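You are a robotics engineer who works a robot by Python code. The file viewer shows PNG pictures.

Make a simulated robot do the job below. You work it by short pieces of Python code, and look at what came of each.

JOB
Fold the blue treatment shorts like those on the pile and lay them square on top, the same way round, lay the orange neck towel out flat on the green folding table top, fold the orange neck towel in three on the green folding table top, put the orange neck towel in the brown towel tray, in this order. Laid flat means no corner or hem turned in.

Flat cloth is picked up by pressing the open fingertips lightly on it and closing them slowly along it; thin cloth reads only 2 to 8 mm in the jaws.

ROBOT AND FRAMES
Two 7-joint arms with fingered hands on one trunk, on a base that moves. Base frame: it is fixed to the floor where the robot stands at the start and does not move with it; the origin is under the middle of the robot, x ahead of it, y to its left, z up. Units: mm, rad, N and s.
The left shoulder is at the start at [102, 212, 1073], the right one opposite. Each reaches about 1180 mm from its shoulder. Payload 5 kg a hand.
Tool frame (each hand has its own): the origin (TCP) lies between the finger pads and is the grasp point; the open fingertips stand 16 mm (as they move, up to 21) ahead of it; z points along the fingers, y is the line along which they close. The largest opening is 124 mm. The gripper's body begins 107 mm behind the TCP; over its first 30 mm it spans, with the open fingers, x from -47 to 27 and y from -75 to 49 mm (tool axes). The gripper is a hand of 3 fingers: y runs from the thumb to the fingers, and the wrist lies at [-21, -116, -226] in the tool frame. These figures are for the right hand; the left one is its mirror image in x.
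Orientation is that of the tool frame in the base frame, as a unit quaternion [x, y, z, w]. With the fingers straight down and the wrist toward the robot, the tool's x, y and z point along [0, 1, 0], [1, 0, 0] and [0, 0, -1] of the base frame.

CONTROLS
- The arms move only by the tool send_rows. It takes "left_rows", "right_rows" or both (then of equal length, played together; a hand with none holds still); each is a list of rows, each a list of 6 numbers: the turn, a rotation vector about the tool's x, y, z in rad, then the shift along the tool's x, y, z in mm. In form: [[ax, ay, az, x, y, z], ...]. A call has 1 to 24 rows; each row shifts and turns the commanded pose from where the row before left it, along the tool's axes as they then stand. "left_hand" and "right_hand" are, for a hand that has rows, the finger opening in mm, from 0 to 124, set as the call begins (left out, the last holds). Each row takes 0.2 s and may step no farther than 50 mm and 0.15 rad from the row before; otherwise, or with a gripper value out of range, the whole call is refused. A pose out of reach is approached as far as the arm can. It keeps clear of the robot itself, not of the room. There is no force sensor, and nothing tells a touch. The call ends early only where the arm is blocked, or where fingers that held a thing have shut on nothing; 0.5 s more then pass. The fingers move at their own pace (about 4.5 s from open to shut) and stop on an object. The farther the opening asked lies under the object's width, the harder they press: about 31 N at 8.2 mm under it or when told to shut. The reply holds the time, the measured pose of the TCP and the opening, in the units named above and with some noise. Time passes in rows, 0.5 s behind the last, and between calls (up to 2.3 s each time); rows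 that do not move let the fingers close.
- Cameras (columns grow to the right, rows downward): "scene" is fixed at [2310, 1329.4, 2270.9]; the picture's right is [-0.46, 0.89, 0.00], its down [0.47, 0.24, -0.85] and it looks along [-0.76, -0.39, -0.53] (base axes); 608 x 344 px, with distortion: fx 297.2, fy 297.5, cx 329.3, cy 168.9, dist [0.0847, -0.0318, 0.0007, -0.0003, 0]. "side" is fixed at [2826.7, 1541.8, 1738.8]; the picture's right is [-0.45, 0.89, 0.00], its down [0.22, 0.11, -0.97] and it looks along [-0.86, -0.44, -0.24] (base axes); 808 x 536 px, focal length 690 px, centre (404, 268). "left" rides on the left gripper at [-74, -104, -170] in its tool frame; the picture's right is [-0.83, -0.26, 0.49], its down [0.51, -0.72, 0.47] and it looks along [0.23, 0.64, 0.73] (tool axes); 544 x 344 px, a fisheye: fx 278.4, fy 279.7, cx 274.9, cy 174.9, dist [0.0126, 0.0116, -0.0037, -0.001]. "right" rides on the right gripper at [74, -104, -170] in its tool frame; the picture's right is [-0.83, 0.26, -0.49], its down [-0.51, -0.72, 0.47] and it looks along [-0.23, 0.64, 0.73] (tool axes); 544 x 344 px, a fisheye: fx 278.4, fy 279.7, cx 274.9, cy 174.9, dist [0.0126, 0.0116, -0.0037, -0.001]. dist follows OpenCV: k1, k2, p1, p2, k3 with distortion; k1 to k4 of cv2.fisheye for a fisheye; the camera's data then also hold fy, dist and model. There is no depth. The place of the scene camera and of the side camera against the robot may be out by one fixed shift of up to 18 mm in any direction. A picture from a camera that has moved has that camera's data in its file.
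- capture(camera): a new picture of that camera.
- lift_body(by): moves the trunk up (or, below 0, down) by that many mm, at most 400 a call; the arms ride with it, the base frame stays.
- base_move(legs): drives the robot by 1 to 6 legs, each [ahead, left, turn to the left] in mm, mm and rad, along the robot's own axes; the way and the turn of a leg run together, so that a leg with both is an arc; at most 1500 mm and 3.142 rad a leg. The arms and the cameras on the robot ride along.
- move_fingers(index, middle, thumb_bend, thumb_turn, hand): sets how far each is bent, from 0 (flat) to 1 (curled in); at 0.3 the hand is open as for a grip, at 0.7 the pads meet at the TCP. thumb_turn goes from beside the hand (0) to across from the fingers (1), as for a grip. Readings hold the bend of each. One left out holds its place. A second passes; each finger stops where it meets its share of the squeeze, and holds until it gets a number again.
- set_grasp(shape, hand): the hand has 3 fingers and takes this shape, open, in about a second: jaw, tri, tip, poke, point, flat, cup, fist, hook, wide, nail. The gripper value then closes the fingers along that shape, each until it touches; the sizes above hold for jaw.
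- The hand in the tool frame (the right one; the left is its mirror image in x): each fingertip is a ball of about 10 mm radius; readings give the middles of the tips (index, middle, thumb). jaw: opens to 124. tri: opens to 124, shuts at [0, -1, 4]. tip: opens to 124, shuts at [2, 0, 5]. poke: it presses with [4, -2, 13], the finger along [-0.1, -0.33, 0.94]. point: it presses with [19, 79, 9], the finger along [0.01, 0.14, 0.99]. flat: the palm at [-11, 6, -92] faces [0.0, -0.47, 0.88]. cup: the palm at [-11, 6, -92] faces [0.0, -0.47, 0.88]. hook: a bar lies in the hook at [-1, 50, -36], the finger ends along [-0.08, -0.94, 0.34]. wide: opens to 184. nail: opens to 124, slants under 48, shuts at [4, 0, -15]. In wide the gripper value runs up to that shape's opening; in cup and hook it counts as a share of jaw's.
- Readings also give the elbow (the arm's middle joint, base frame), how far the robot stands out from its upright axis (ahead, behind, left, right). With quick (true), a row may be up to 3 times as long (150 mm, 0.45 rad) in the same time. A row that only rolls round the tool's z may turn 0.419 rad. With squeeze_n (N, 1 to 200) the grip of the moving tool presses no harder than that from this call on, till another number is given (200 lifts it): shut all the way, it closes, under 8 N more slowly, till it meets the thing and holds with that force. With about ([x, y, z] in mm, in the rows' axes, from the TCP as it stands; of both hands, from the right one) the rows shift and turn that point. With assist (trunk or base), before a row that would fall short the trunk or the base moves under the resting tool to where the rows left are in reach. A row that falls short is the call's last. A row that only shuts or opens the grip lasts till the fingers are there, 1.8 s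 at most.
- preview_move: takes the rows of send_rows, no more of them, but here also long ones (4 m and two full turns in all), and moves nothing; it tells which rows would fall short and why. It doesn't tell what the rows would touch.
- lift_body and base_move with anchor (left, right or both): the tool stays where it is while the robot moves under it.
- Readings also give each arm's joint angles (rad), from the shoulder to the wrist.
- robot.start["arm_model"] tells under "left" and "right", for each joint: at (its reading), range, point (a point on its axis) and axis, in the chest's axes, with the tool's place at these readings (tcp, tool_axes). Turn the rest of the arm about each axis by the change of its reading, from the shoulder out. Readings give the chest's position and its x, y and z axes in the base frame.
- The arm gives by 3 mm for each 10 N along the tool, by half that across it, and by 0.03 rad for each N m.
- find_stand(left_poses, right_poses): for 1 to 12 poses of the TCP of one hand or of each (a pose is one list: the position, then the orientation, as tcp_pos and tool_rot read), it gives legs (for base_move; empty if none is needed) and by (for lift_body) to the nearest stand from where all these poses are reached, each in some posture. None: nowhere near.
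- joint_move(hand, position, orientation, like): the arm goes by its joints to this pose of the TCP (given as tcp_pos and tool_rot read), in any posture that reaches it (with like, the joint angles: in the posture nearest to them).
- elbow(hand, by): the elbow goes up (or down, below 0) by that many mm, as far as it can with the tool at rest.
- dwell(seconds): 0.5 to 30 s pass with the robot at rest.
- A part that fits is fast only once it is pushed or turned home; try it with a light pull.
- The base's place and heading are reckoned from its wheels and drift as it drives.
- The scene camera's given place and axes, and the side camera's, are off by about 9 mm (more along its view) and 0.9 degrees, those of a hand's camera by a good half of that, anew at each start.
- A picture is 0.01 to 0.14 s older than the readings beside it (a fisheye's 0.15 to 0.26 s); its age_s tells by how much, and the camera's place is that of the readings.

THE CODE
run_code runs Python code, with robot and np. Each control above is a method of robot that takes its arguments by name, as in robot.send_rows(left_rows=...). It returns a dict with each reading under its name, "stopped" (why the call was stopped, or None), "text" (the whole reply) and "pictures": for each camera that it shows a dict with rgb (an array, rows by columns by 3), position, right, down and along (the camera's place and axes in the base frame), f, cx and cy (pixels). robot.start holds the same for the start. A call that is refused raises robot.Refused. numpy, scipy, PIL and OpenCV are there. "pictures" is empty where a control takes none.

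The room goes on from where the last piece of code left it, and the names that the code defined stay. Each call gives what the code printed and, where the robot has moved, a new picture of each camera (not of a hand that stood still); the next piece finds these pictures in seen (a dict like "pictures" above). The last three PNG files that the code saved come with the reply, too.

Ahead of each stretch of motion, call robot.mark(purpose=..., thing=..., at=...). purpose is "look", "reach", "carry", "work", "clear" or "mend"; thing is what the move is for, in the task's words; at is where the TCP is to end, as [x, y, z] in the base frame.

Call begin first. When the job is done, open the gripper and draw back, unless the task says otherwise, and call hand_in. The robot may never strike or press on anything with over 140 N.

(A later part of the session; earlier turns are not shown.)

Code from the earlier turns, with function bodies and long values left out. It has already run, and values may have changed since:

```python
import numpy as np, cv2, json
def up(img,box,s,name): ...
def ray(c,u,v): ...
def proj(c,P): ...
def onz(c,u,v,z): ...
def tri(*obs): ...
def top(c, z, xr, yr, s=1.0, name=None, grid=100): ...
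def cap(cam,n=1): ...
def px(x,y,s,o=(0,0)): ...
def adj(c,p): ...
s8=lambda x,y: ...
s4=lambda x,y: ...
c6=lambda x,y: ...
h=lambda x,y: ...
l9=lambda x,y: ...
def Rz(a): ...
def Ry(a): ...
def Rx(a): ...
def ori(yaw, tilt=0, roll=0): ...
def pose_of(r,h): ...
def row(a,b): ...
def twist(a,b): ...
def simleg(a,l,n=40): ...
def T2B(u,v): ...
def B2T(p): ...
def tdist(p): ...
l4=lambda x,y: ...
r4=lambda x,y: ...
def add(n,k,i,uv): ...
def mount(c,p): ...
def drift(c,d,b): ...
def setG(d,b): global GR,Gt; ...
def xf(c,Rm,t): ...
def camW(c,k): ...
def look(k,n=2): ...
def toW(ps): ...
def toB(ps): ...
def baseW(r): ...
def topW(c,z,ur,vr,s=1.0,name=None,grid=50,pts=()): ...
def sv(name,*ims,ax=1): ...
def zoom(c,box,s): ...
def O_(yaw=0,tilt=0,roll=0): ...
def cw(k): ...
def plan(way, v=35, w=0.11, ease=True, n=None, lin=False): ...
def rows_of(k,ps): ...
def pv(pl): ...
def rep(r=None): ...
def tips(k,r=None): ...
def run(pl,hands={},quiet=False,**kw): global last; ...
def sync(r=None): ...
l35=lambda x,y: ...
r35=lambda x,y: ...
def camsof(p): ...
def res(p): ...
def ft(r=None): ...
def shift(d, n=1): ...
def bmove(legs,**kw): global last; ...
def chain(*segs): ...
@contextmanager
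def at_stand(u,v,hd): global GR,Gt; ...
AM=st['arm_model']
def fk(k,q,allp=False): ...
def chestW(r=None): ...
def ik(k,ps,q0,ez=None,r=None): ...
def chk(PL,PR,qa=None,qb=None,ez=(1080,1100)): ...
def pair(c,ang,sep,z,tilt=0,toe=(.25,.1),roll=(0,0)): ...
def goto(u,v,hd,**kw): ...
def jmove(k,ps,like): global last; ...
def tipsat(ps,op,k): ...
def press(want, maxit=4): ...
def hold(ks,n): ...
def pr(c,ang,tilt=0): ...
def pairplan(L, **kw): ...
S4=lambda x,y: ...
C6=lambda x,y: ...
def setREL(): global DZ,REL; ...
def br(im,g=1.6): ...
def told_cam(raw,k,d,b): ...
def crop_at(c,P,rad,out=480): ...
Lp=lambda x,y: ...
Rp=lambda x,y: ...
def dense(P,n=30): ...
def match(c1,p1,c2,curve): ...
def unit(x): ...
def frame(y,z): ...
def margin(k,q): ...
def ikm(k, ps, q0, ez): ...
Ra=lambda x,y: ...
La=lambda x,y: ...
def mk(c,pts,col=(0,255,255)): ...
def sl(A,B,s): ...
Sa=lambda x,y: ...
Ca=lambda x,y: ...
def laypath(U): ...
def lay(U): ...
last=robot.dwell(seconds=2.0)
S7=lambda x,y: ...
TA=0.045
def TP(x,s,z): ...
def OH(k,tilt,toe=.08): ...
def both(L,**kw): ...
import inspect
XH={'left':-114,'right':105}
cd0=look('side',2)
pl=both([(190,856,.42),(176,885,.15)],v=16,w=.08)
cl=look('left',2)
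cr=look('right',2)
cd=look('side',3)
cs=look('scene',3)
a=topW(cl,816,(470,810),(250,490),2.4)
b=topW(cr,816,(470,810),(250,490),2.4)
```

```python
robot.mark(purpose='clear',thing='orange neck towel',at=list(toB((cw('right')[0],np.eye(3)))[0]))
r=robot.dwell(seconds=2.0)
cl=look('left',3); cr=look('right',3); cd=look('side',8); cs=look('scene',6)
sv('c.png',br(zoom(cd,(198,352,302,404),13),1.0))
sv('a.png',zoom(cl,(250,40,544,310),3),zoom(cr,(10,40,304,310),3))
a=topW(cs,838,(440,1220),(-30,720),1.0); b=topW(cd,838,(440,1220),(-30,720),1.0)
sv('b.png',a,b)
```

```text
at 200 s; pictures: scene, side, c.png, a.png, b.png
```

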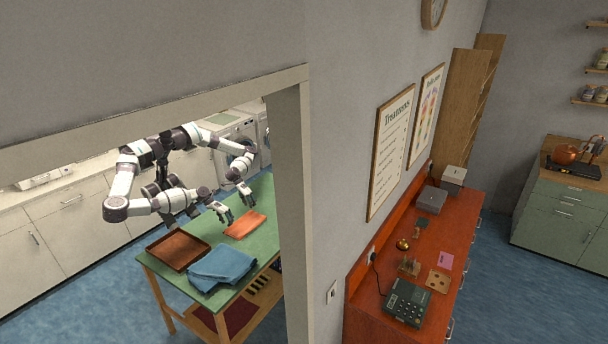

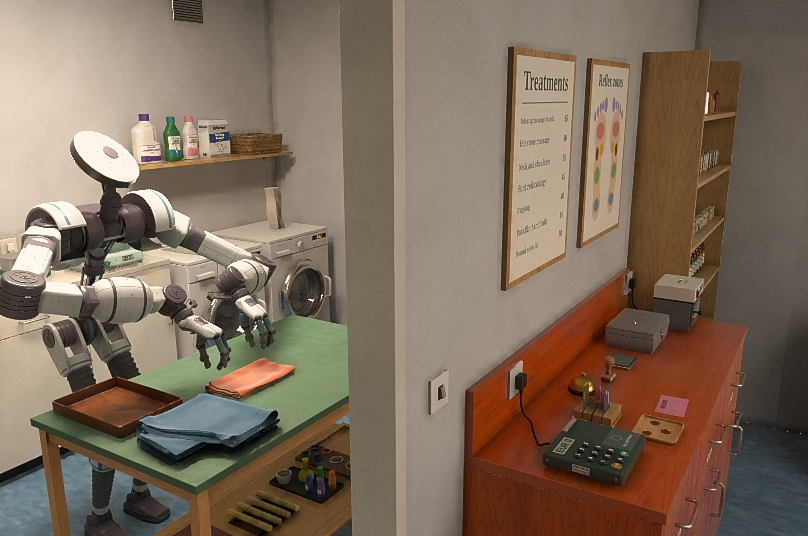

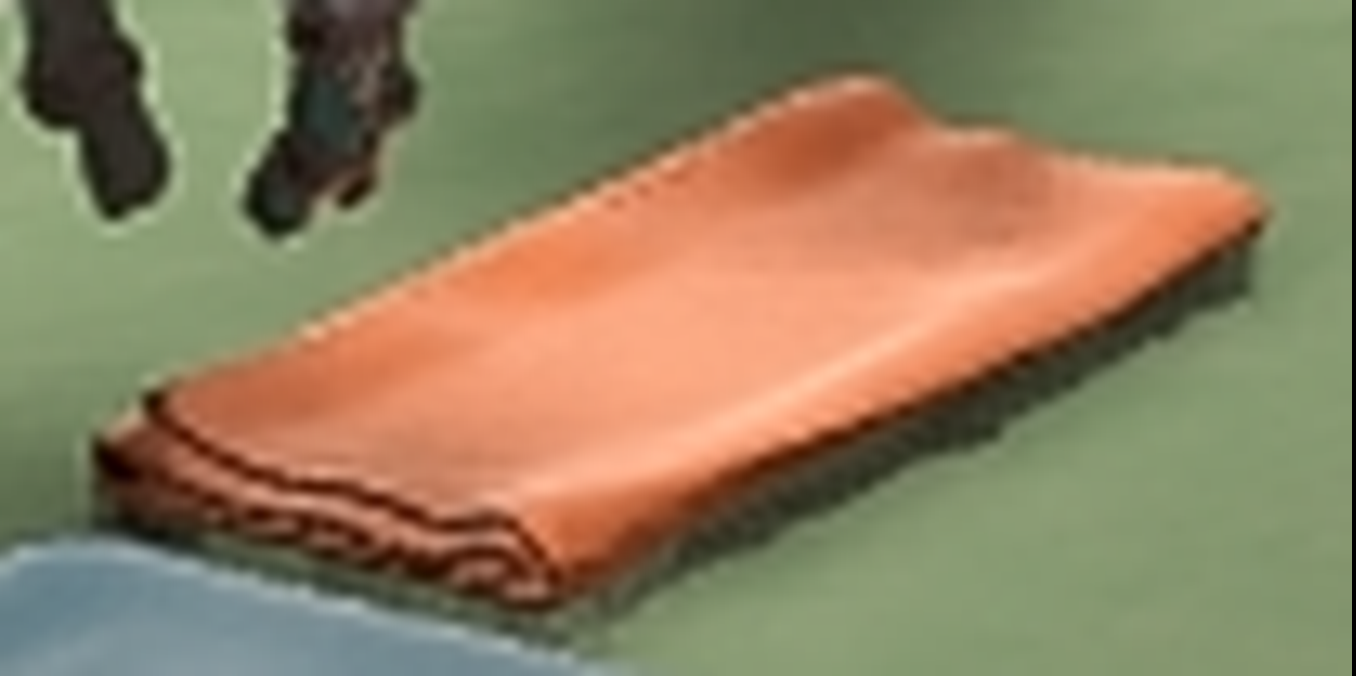

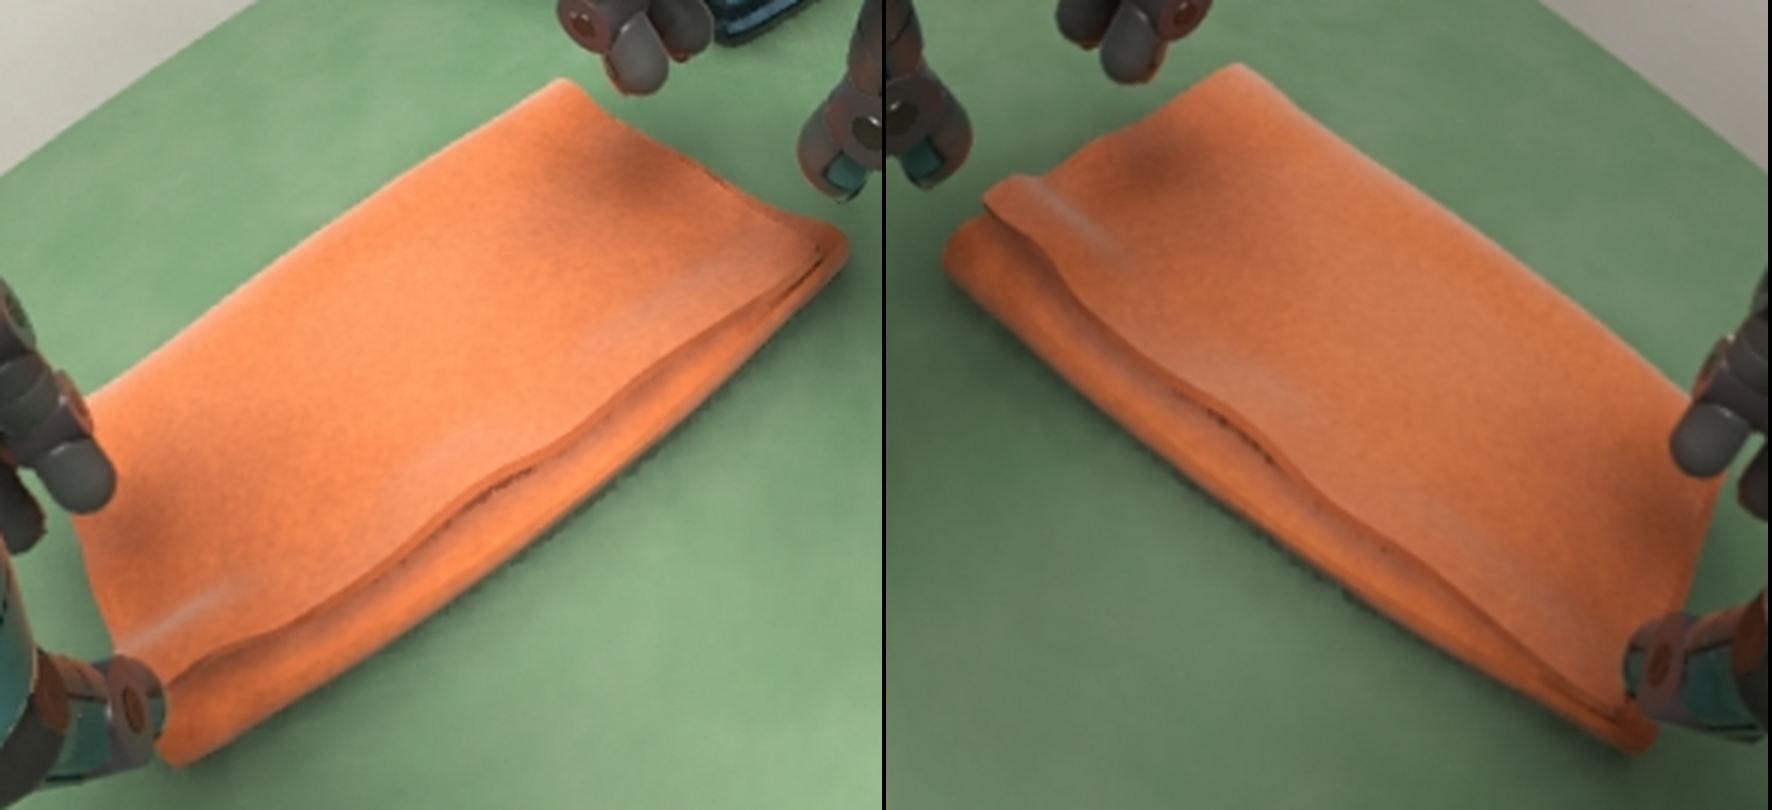

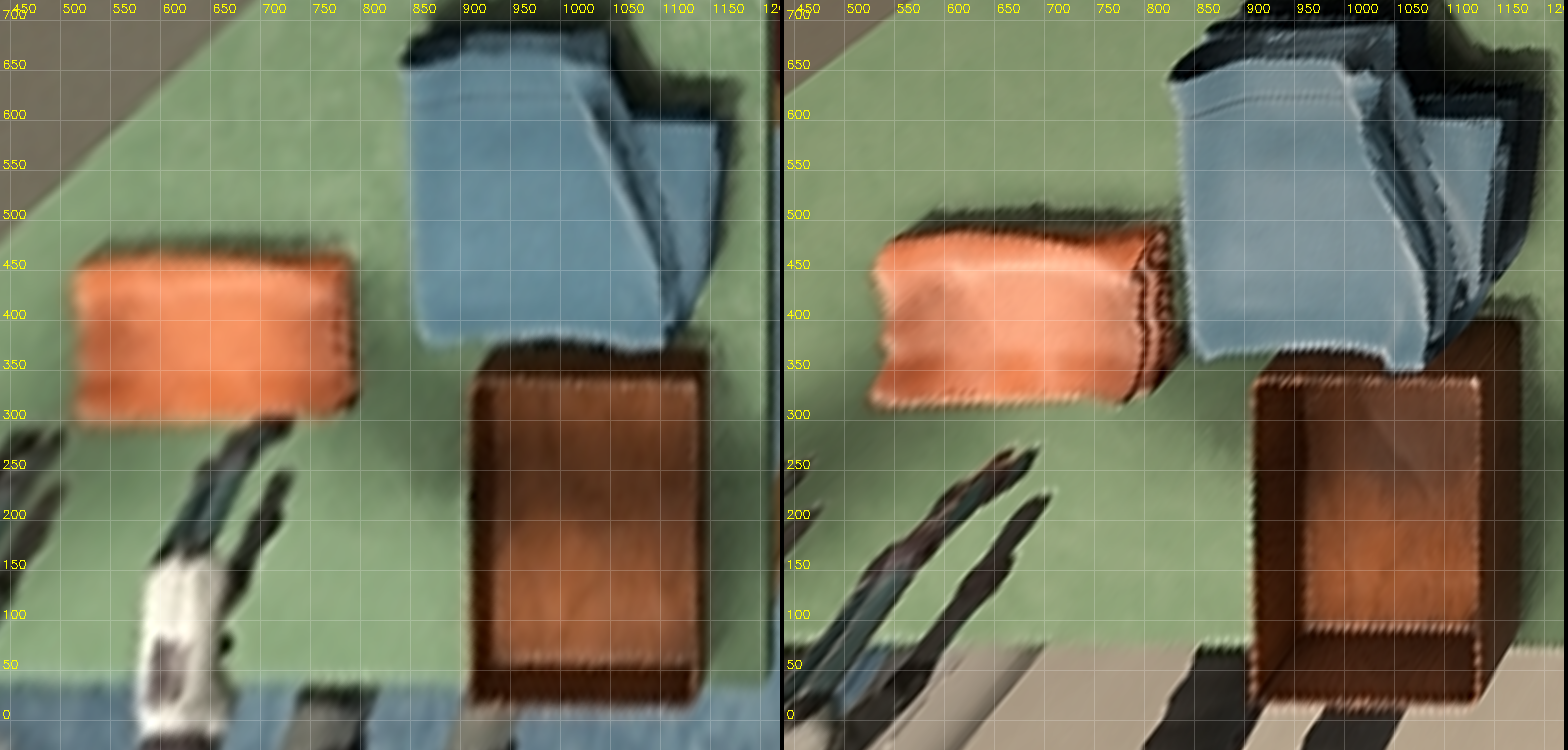

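```python
print('near-left',tri((cl,309.3,295.7),(cr,30.3,127.3)),'near-right',tri((cl,532,121.7),(cr,263,290.7)))
print('hem L',tri((cr,43,107.3),(cd,198+860/13,352+75/13)),'hem R',tri((cl,523.3,122.7),(cd,198+148/13,352+398/13)))
for k in XH: print(k,np.round(AM[k]['range'],2).tolist(),last[k+'_joint angles'])
print(last['text'])
a=topW(cs,0,(-200,2400),(-1300,1300),0.35,grid=200); b=topW(cd,0,(-200,2400),(-1300,1300),0.35,grid=200)
sv('b.png',a,b)
```

```text
near-left (array([505.8, 277. , 810.9]), [0.6, 0.6]) near-right (array([780.3, 293.9, 806.4]), [2.4, 2.4])
hem L (array([501.7, 296.2, 822.2]), [0.7, 0.7]) hem R (array([760.2, 294. , 822.1]), [0.7, 0.7])
left [[-1.15, 2.97], [-0.4, 2.57], [-2.57, 2.57], [0.03, 2.51], [-2.86, 2.86], [-2.01, 2.01], [-3.0, 3.0]] [1.154, 0.827, -1.0, 2.162, 0.36, -1.384, 1.073]
right [[-1.15, 2.97], [-0.4, 2.57], [-2.57, 2.57], [0.03, 2.51], [-2.86, 2.86], [-2.01, 2.01], [-3.0, 3.0]] [1.803, 0.801, -1.766, 2.117, 0.461, -1.194, 1.485]
time_s: 197.6
left_tcp_pos: [1004.2, 17.9, 885.7]
left_tool_rot: [0.061, 0.995, 0.074, -0.002]
left_grip_width: 40.0
left_shape: jaw
left_bend: [0.57, 0.57, 0.57, 1.0]
left_fingertips: [[-8.0, 29.2, 5.0], [14.5, 29.9, 5.0], [0.2, -31.5, 3.0]]
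left_joint angles: [1.154, 0.827, -1.0, 2.162, 0.36, -1.384, 1.073]
left_elbow: [570.9, -313.1, 1023.0]
right_tcp_pos: [1222.9, 7.8, 884.0]
right_tool_rot: [-0.02, 0.997, 0.074, 0.003]
right_grip_width: 41.8
right_shape: jaw
right_bend: [0.57, 0.57, 0.57, 1.0]
right_fingertips: [[8.9, 29.2, 5.3], [-14.8, 29.9, 5.2], [-0.8, -31.2, 4.4]]
right_joint angles: [1.803, 0.801, -1.766, 2.117, 0.461, -1.194, 1.485]
right_elbow: [1650.2, -295.9, 1193.0]
left joints allow a turn about the tool's z of: [4.189, -0.873]
right joints allow a turn about the tool's z of: [1.745, -1.047]
trunk travel left (down, up): [-461.0, 102.0]
robot x, y, heading: [1089.2, -666.1, 1.493]
stands out: [760.0, 260.0, 630.0, 620.0]
chest position: [1090.6, -619.2, 1277.4]
chest axes: [[0.0752, 0.9066, -0.4152], [-0.9966, 0.0826, 0.0], [0.0343, 0.4137, 0.9097]]
at 200 s; pictures: b.png
```

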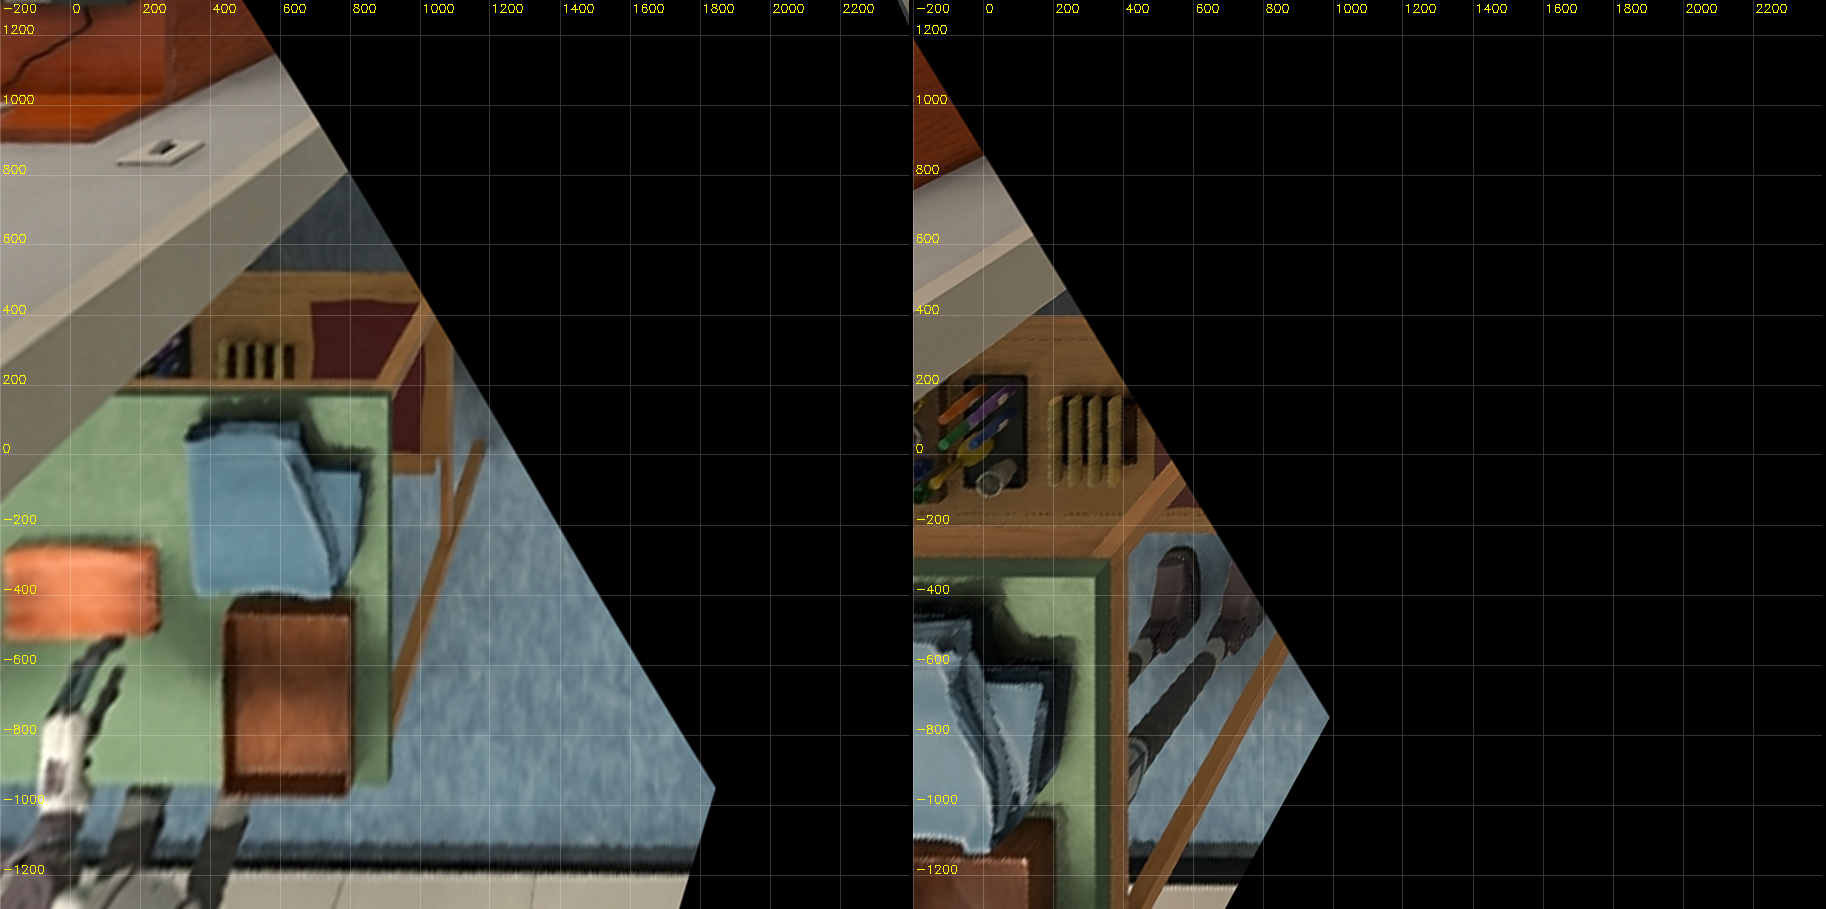

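```python
import time
q_now={k:np.array(last[k+'_joint angles']) for k in XH}
def endposes(tilt,toeL,toeR,sep=200):
    out={}
    for k,sg,toe in(('left',1,-toeL),('right',-1,toeR)):
        R=Rz(-np.pi/2+toe)@O_(0,tilt)
        out[k]=[(np.array([u,180+sg*sep/2,z]),R) for u,z in((1085,970),(972,825))]
    return out
def score(u,v,hd,EP):
    res={}
    with at_stand(u,v,hd):
        for k in EP:
            q=q_now[k].copy(); worst=9; err=0; rg=np.array(AM[k]['range']); ez=9999
            for ps in EP[k]:
                q,e=ikm(k,ps,q,None); err=max(err,e); m=np.minimum(q-rg[:,0],rg[:,1]-q); worst=min(worst,m.min())
                cp,cR=chestW(); pts=fk(k,q,True)[1]@cR.T+cp; ez=min(ez,pts[3][2])
            res[k]=(round(err,1),round(worst,2),int(ez),np.round(q,2))
    return res
t0=time.time()
print(np.round(OH('left',0)@np.array([0,1,0]),2),np.round(OH('right',0)@np.array([0,1,0]),2))
for tilt in(0,-.25):
  EP=endposes(tilt,.0,.3)
  for u,v,hd in[(669,-374,-.6),(600,-330,-.7),(500,-330,-.7),(500,-330,-1.0),(400,-320,-.7),(400,-320,-1.0),(400,-320,-1.3),(300,-320,-1.0)]:
    r=score(u,v,hd,EP); print(tilt,(u,v,hd),r['left'],r['right'])
print(time.time()-t0)
```

```text
[0.03 1.   0.  ] [-0.12  0.99  0.  ]
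0 (669, -374, -0.6) (np.float64(0.0), np.float64(0.71), 1005, array([ 1.15,  0.74, -0.88,  1.78,  1.13, -1.08, -0.21])) (np.float64(0.0), np.float64(0.3), 1236, array([ 1.97,  0.32, -2.07,  2.12,  0.91, -1.71,  2.59]))
0 (600, -330, -0.7) (np.float64(0.0), np.float64(0.69), 1008, array([ 1.16,  0.75, -0.92,  1.82,  1.03, -1.06, -0.04])) (np.float64(0.0), np.float64(0.3), 1211, array([ 1.91,  0.43, -2.02,  2.16,  0.78, -1.71,  2.42]))
0 (500, -330, -0.7) (np.float64(0.0), np.float64(0.74), 994, array([ 1.25,  0.54, -0.94,  1.62,  0.98, -1.1 , -0.06])) (np.float64(0.0), np.float64(0.3), 1144, array([ 1.7 ,  0.67, -1.75,  2.1 ,  0.61, -1.7 ,  2.07]))
0 (500, -330, -1.0) (np.float64(0.0), np.float64(0.71), 1044, array([ 1.09,  0.94, -0.83,  1.8 ,  1.02, -0.98,  0.11])) (np.float64(0.0), np.float64(0.35), 1127, array([ 1.7 ,  0.34, -1.75,  1.94,  0.6 , -1.66,  1.94]))
0 (400, -320, -0.7) (np.float64(0.0), np.float64(0.52), 994, array([ 1.32,  0.33, -0.94,  1.39,  0.92, -1.11, -0.1 ])) (np.float64(0.0), np.float64(0.47), 1164, array([ 1.72,  0.81, -1.73,  2.02,  0.61, -1.54,  1.92]))
0 (400, -320, -1.0) (np.float64(0.0), np.float64(0.77), 1016, array([ 1.2 ,  0.73, -0.85,  1.6 ,  0.97, -1.05,  0.07])) (np.float64(0.0), np.float64(0.5), 1142, array([ 1.72,  0.45, -1.72,  1.85,  0.61, -1.51,  1.8 ]))
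0 (400, -320, -1.3) (np.float64(0.0), np.float64(0.74), 1103, array([ 0.97,  1.17, -0.75,  1.77,  1.05, -0.85,  0.26])) (np.float64(0.0), np.float64(0.51), 1128, array([ 1.71,  0.11, -1.73,  1.67,  0.61, -1.45,  1.67]))
0 (300, -320, -1.0) (np.float64(0.0), np.float64(0.72), 1011, array([ 1.3 ,  0.51, -0.83,  1.33,  0.93, -1.06, -0.03])) (np.float64(0.0), np.float64(0.65), 1150, array([ 1.73,  0.5 , -1.69,  1.68,  0.65, -1.36,  1.64]))
-0.25 (669, -374, -0.6) (np.float64(0.0), np.float64(0.49), 1025, array([ 1.29,  0.66, -0.99,  1.7 ,  1.09, -1.32, -0.14])) (np.float64(0.0), np.float64(0.3), 1149, array([ 1.74,  0.5 , -1.76,  2.09,  0.92, -1.69,  2.31]))
-0.25 (600, -330, -0.7) (np.float64(0.0), np.float64(0.48), 1017, array([ 1.27,  0.65, -0.98,  1.73,  1.03, -1.34, -0.01])) (np.float64(0.0), np.float64(0.34), 1143, array([ 1.71,  0.58, -1.73,  2.12,  0.87, -1.66,  2.16]))
-0.25 (500, -330, -0.7) (np.float64(0.0), np.float64(0.51), 1010, array([ 1.34,  0.44, -0.97,  1.5 ,  0.97, -1.36, -0.05])) (np.float64(0.0), np.float64(0.44), 1160, array([ 1.72,  0.72, -1.7 ,  2.03,  0.87, -1.54,  1.96]))
-0.25 (500, -330, -1.0) (np.float64(0.0), np.float64(0.5), 1036, array([ 1.19,  0.83, -0.84,  1.7 ,  1.04, -1.3 ,  0.08])) (np.float64(0.0), np.float64(0.44), 1136, array([ 1.72,  0.37, -1.68,  1.86,  0.87, -1.54,  1.82]))
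-0.25 (400, -320, -0.7) (np.float64(0.0), np.float64(0.38), 1022, array([ 1.41,  0.22, -0.96,  1.22,  0.91, -1.34, -0.11])) (np.float64(0.0), np.float64(0.54), 1173, array([ 1.73,  0.83, -1.67,  1.92,  0.9 , -1.42,  1.77]))
-0.25 (400, -320, -1.0) (np.float64(0.0), np.float64(0.53), 1022, array([ 1.29,  0.62, -0.86,  1.47,  0.97, -1.33,  0.03])) (np.float64(0.0), np.float64(0.53), 1145, array([ 1.72,  0.46, -1.64,  1.74,  0.89, -1.44,  1.63]))
-0.25 (400, -320, -1.3) (np.float64(0.0), np.float64(0.54), 1077, array([ 1.08,  1.04, -0.74,  1.66,  1.1 , -1.2 ,  0.17])) (np.float64(0.0), np.float64(0.5), 1125, array([ 1.7 ,  0.1 , -1.64,  1.54,  0.88, -1.43,  1.48]))
-0.25 (300, -320, -1.0) (np.float64(0.0), np.float64(0.56), 1029, array([ 1.39,  0.39, -0.81,  1.15,  0.89, -1.33, -0.09])) (np.float64(0.0), np.float64(0.61), 1146, array([ 1.72,  0.48, -1.59,  1.55,  0.93, -1.35,  1.43]))
2.4988884925842285
at 200 s; pictures: none, as the robot has not moved
```

```python
def PP(c,ang,z,tilt,toeL=.15,toeR=.25,sep=204):
    d=np.array([np.cos(ang),np.sin(ang),0])*sep/2; c=np.array([c[0],c[1],z],float)
    return {'left':(c-d+[0,0,1],Rz(ang-toeL)@O_(0,tilt)),'right':(c+d-[0,0,1],Rz(ang+toeR)@O_(0,tilt))}
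def pplan(L,**kw):
    Q=[PP(*x) for x in L]; return plan({k:[q[k] for q in Q] for k in('left','right')},**kw)
for u,v,hd in[(669,-374,-.65),(600,-340,-.75),(520,-330,-.85),(430,-330,-.95)]:
    with at_stand(u,v,hd):
        f=np.array([-np.sin(hd),np.cos(hd)]); l=np.array([-np.cos(hd),-np.sin(hd)])
        c0=np.array([u,v])+f*650+l*35; c1=np.array([1080,180]); A=-np.pi/2
        L=[(c0,hd+TA,1000,0),((c0+c1)/2,(hd+A)/2,1000,0),(c1,A,980,0),(c1,A,920,0),((1030,180),A,865,.05),((985,180),A,828,.1),((975,180),A,900,0)]
        pl=pplan(L); print((u,v,hd),c0.round()); pv(pl)
```

```text
(669, -374, -0.65) [1035.  165.]
22 rows: every row is in reach
(600, -340, -0.75) [1017.  159.]
22 rows: every row is in reach
(520, -330, -0.85) [985. 125.]
21 rows: every row is in reach
(430, -330, -0.95) [938.  77.]
21 rows: every row is in reach
at 200 s; pictures: scene, side
```

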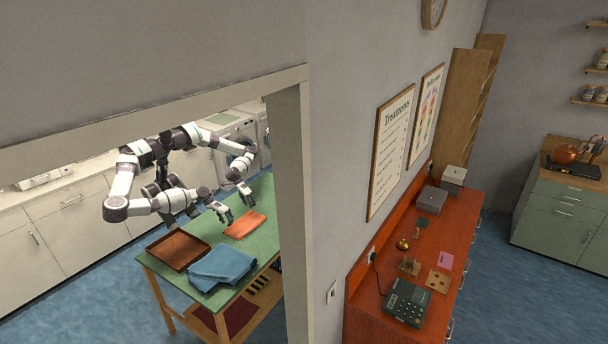

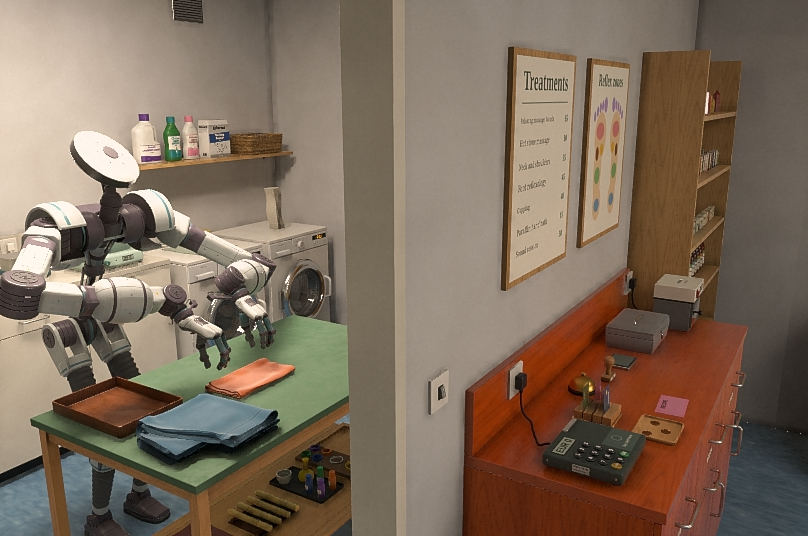

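```python
AG=0.052; eg=np.array([-np.sin(AG),np.cos(AG),0]); CG=np.array([640,284.5])+eg[:2]*19
pl=pplan([(CG,AG,842,.09)],v=16,n=5)
robot.mark(purpose='reach',thing='orange neck towel',at=list(toB((PP(CG,AG,820,.09)['right'][0],np.eye(3)))[0]))
run(pl,{'left':44,'right':44})
cl=look('left',2); cr=look('right',2); cd=look('side',3)
P=[t for k in XH for t in tips(k)]
print(np.round(P,1))
a=topW(cl,810,(470,810),(230,470),2.4,pts=P); b=topW(cr,810,(470,810),(230,470),2.4,pts=P)
sv('a.png',a,b)
sv('c.png',zoom(cd,(190,335,310,410),9))
```

```text
left W [536.9 298.5 842.5] err [-0.3  0.3 -0.5] rot [-0.002  0.    -0.001] grip 42.9 tips z [839.7 840.5 835.3] elbow z 1011.2
right W [740.8 308.7 841.4] err [-0.  -0.1  0.4] rot [-0.004  0.002 -0.002] grip 44.8 tips z [839.5 839.6 834.5] elbow z 1188.0
t 201.1 stopped None base [ 668.846 -373.754    1.58 ] chest z 1277.7
[[548.1 330.1 839.7]
 [525.3 332.1 840.5]
 [533.9 265.9 835.3]
 [722.  336.9 839.5]
 [746.  343.4 839.6]
 [750.8 277.3 834.5]]
at 201 s; pictures: scene, right, left, side, a.png, c.png
```

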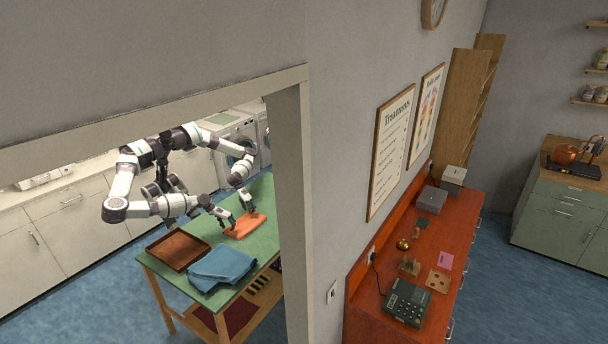

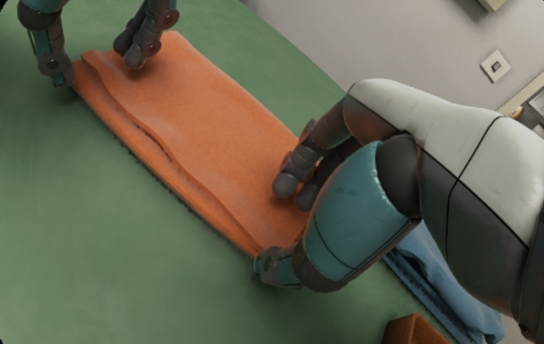

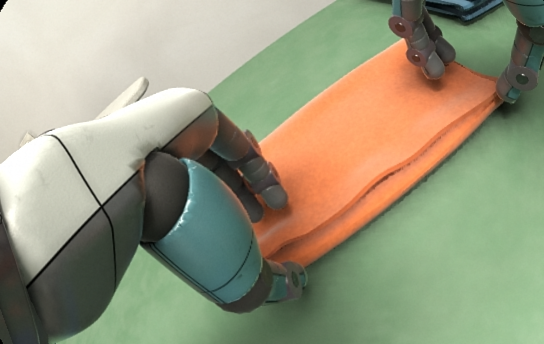

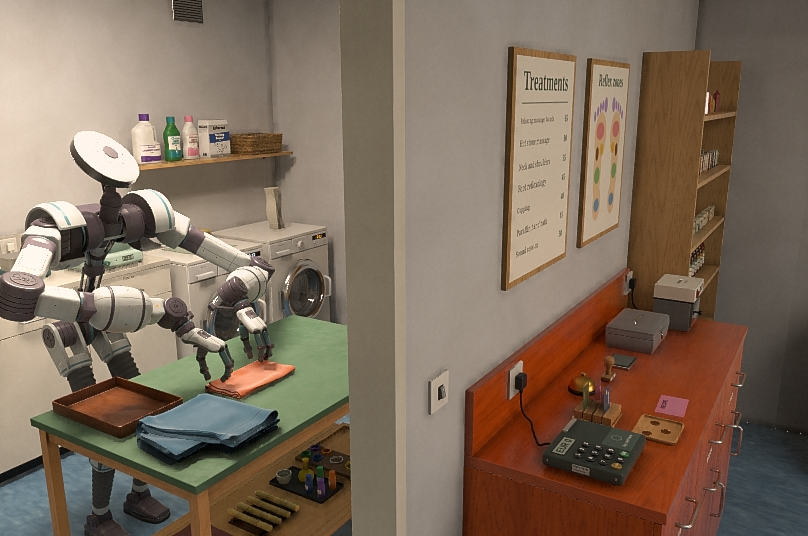

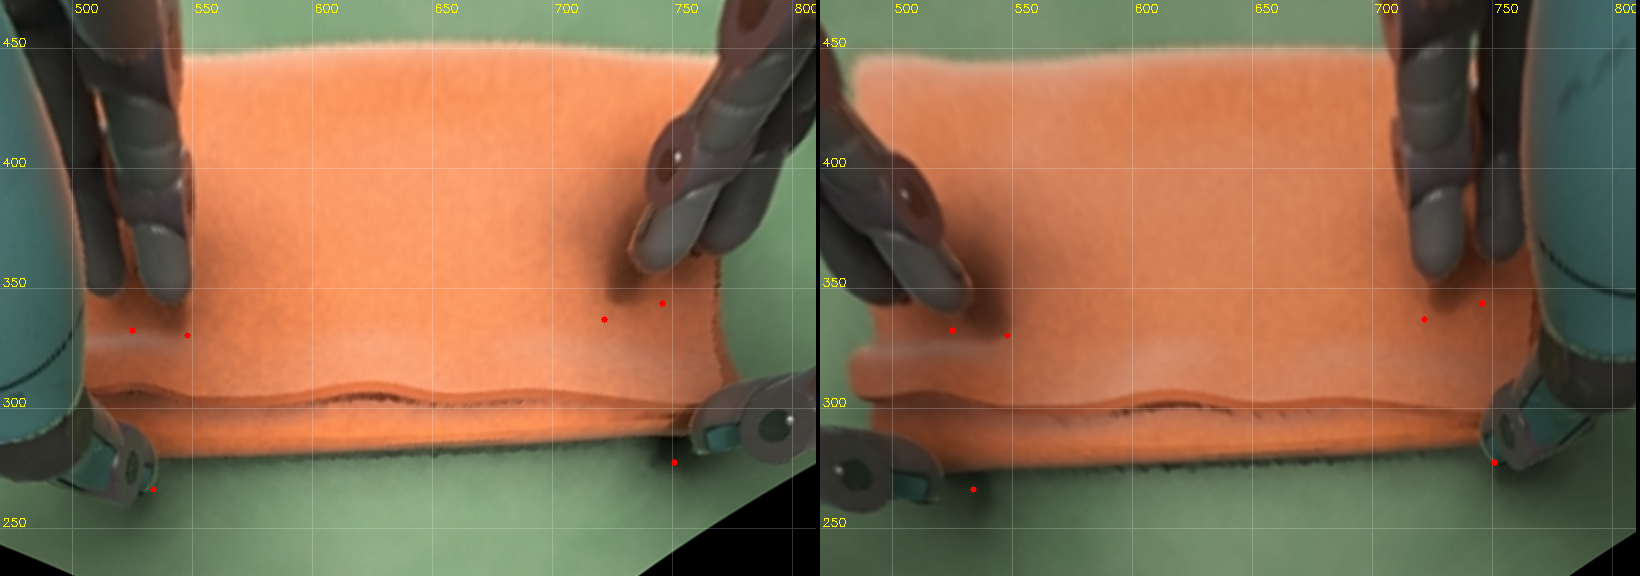

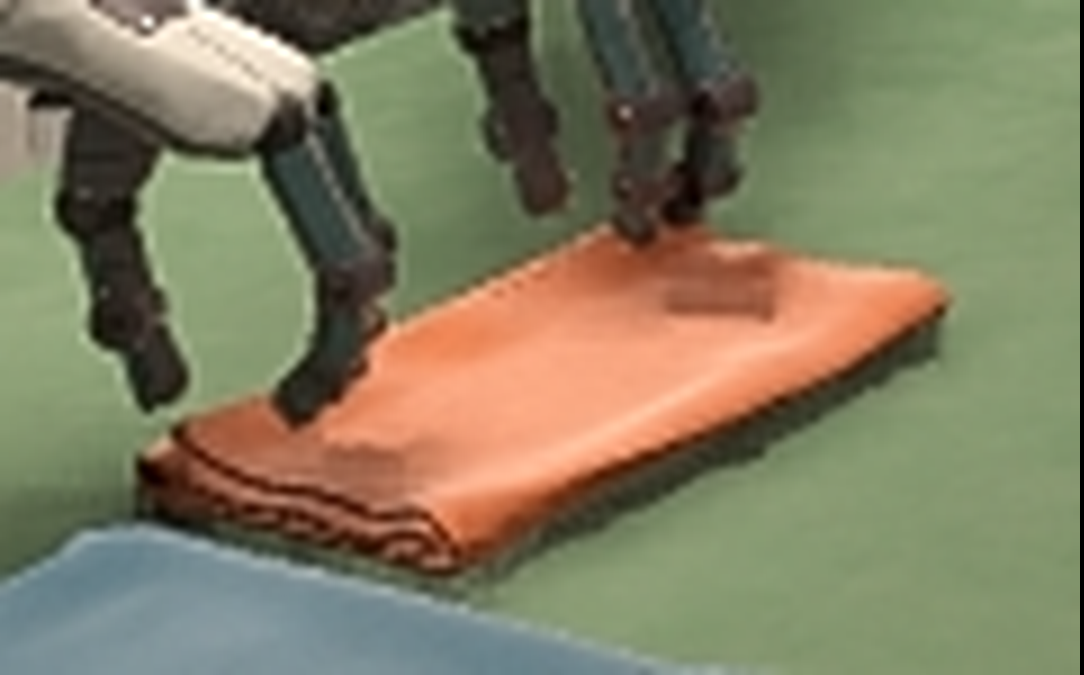

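```python
run(pplan([(CG,AG,816,.09)],v=10,n=4),quiet=True)
press({'left':2.5,'right':2.5},maxit=2)
pl=chain(lambda:shift({k:13*eg for k in XH},8),lambda:hold(list(XH),3))
run(pl,{'left':0,'right':0}); ft()
CH=CG+eg[:2]*13
robot.mark(purpose='carry',thing='orange neck towel',at=list(toB((np.array([985,78,828.]),np.eye(3)))[0]))
run(pplan([(CH+eg[:2]*8,AG,866,.09)],v=14))
cl=look('left',2); cr=look('right',2); cd=look('side',3)
sv('a.png',zoom(cl,(200,0,544,344),2.4),zoom(cr,(0,0,344,344),2.4))
sv('c.png',zoom(cd,(190,335,310,410),9))
```

```text
left W [537.  299.1 819.8] err [-0.2  1.   2.8] rot [ 0.008  0.    -0.001] grip 43.3 tips z [817.3 818.2 812.2] elbow z 1004.2
right W [740.2 308.5 817.9] err [-0.7 -0.2  2.9] rot [ 0.004  0.005 -0.004] grip 43.7 tips z [816.1 815.7 811.9] elbow z 1176.3
t 202.5 stopped None base [ 668.846 -373.754    1.58 ] chest z 1278.4
left [[-8.1, 32.2, 5.7], [14.8, 32.0, 4.8], [-0.3, -33.3, 4.3]] [0.56, 0.56, 0.56, 1.0]
right [[8.6, 30.8, 4.8], [-15.1, 30.5, 5.1], [0.0, -32.8, 2.9]] [0.56, 0.56, 0.56, 1.0]
left W [537.9 311.8 822.1] err [1.4 0.6 5.1] rot [ 0.008 -0.004 -0.002] grip 8.1 tips z [819.3 820.1 819.8] elbow z 1004.0
right W [737.2 321.2 819.6] err [-3.  -0.5  4.6] rot [0.003 0.007 0.004] grip 5.9 tips z [817.1 816.7 815.3] elbow z 1177.0
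t 205.3 stopped None base [ 668.846 -373.754    1.58 ] chest z 1278.3
left [[-7.6, 12.4, 4.1], [14.6, 12.1, 3.2], [-2.5, -8.6, 1.5]] [0.68, 0.7, 0.68, 1.0]
right [[5.9, 11.7, 3.7], [-16.1, 12.7, 4.0], [0.2, -12.3, 3.1]] [0.69, 0.68, 0.68, 1.0]
left W [536.6 319.3 867.4] err [0.6 0.1 0.4] rot [ 0.    -0.002 -0.001] grip 5.9 tips z [863.6 865.1 864.3] elbow z 1021.9
right W [739.7 329.5 865.7] err [-0.1 -0.3  0.7] rot [-0.004  0.002 -0.   ] grip 4.8 tips z [861.9 861.4 862. ] elbow z 1205.8
t 207.0 stopped None base [ 668.846 -373.754    1.58 ] chest z 1278.2
at 207 s; pictures: scene, right, left, side, a.png, c.png
```

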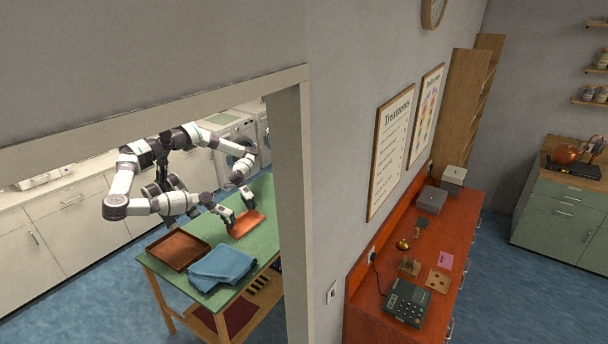

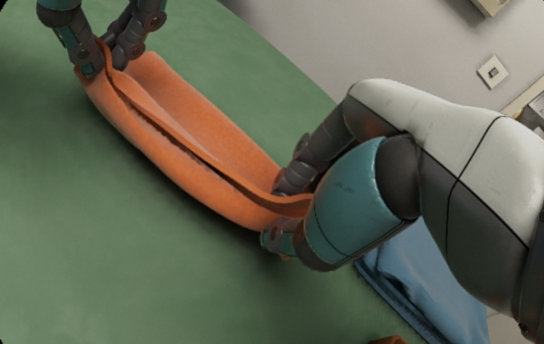

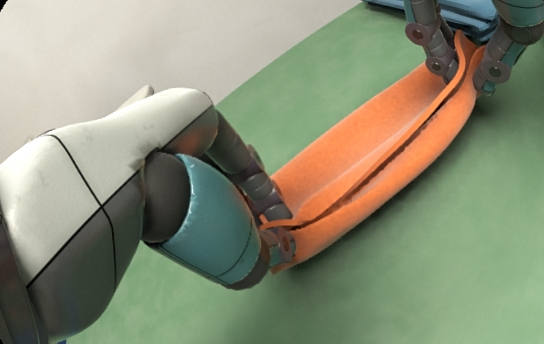

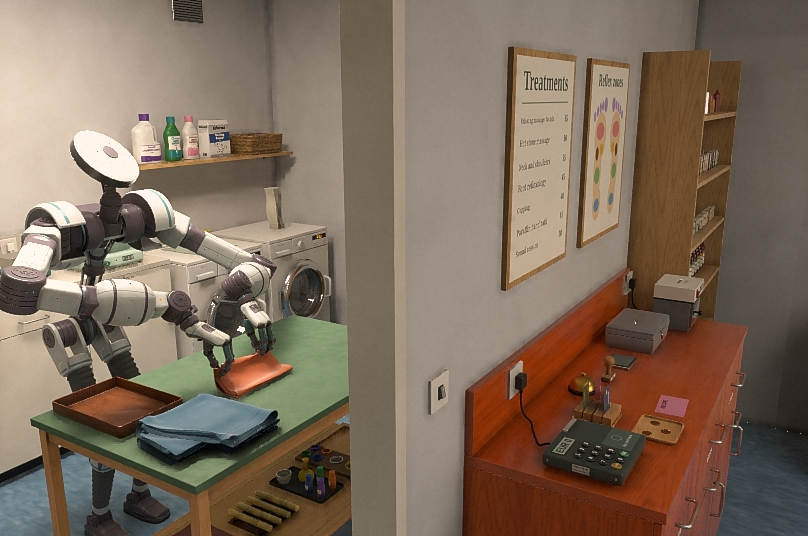

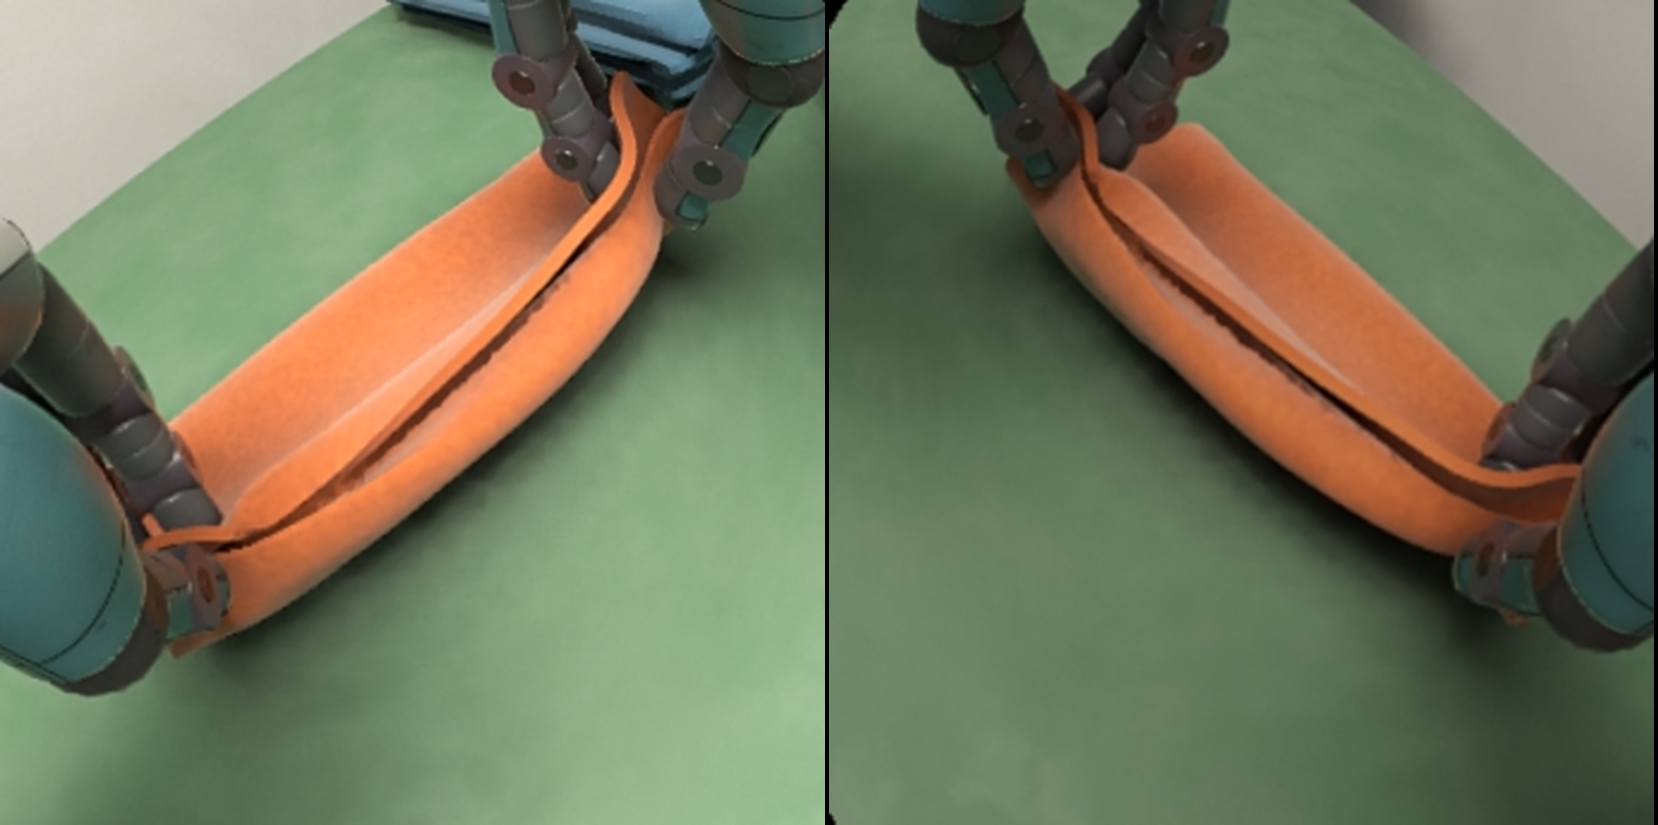

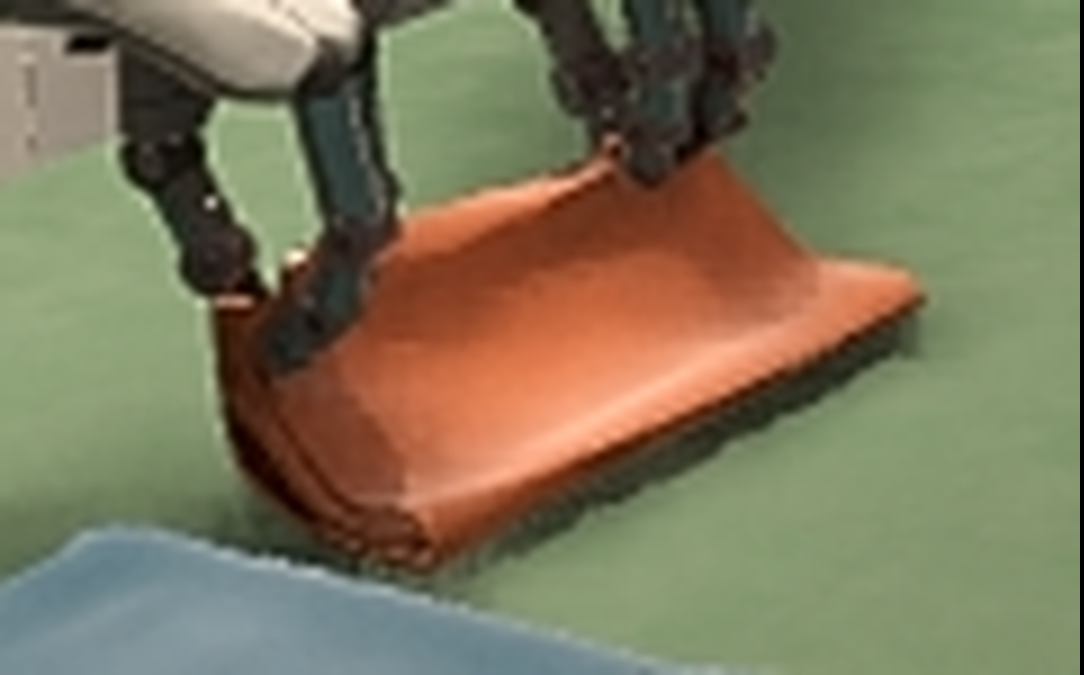

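```python
pl=pplan([((638,325),AG,925,.07),((639,290),AG,1000,.03)],v=26)
if pv(pl):
    run(pl)
    cl=look('left',2); cr=look('right',2); cd=look('side',3)
    sv('a.png',zoom(cl,(200,0,544,344),2.4),zoom(cr,(0,0,344,344),2.4))
    sv('c.png',zoom(cd,(170,290,310,410),7))
```

```text
8 rows: every row is in reach
left W [ 538.2  286.1 1001.1] err [1.1 1.4 0.1] rot [ 0.    -0.003 -0.001] grip 5.9 tips z [996.5 998.2 998.5] elbow z 1074.0
right W [741.1 295.6 999.2] err [0.2 0.3 0.2] rot [-0.003  0.004 -0.002] grip 4.4 tips z [994.7 995.1 996.3] elbow z 1280.8
t 209.1 stopped None base [ 668.945 -373.745    1.58 ] chest z 1277.3
at 209 s; pictures: scene, right, left, side, a.png, c.png
```

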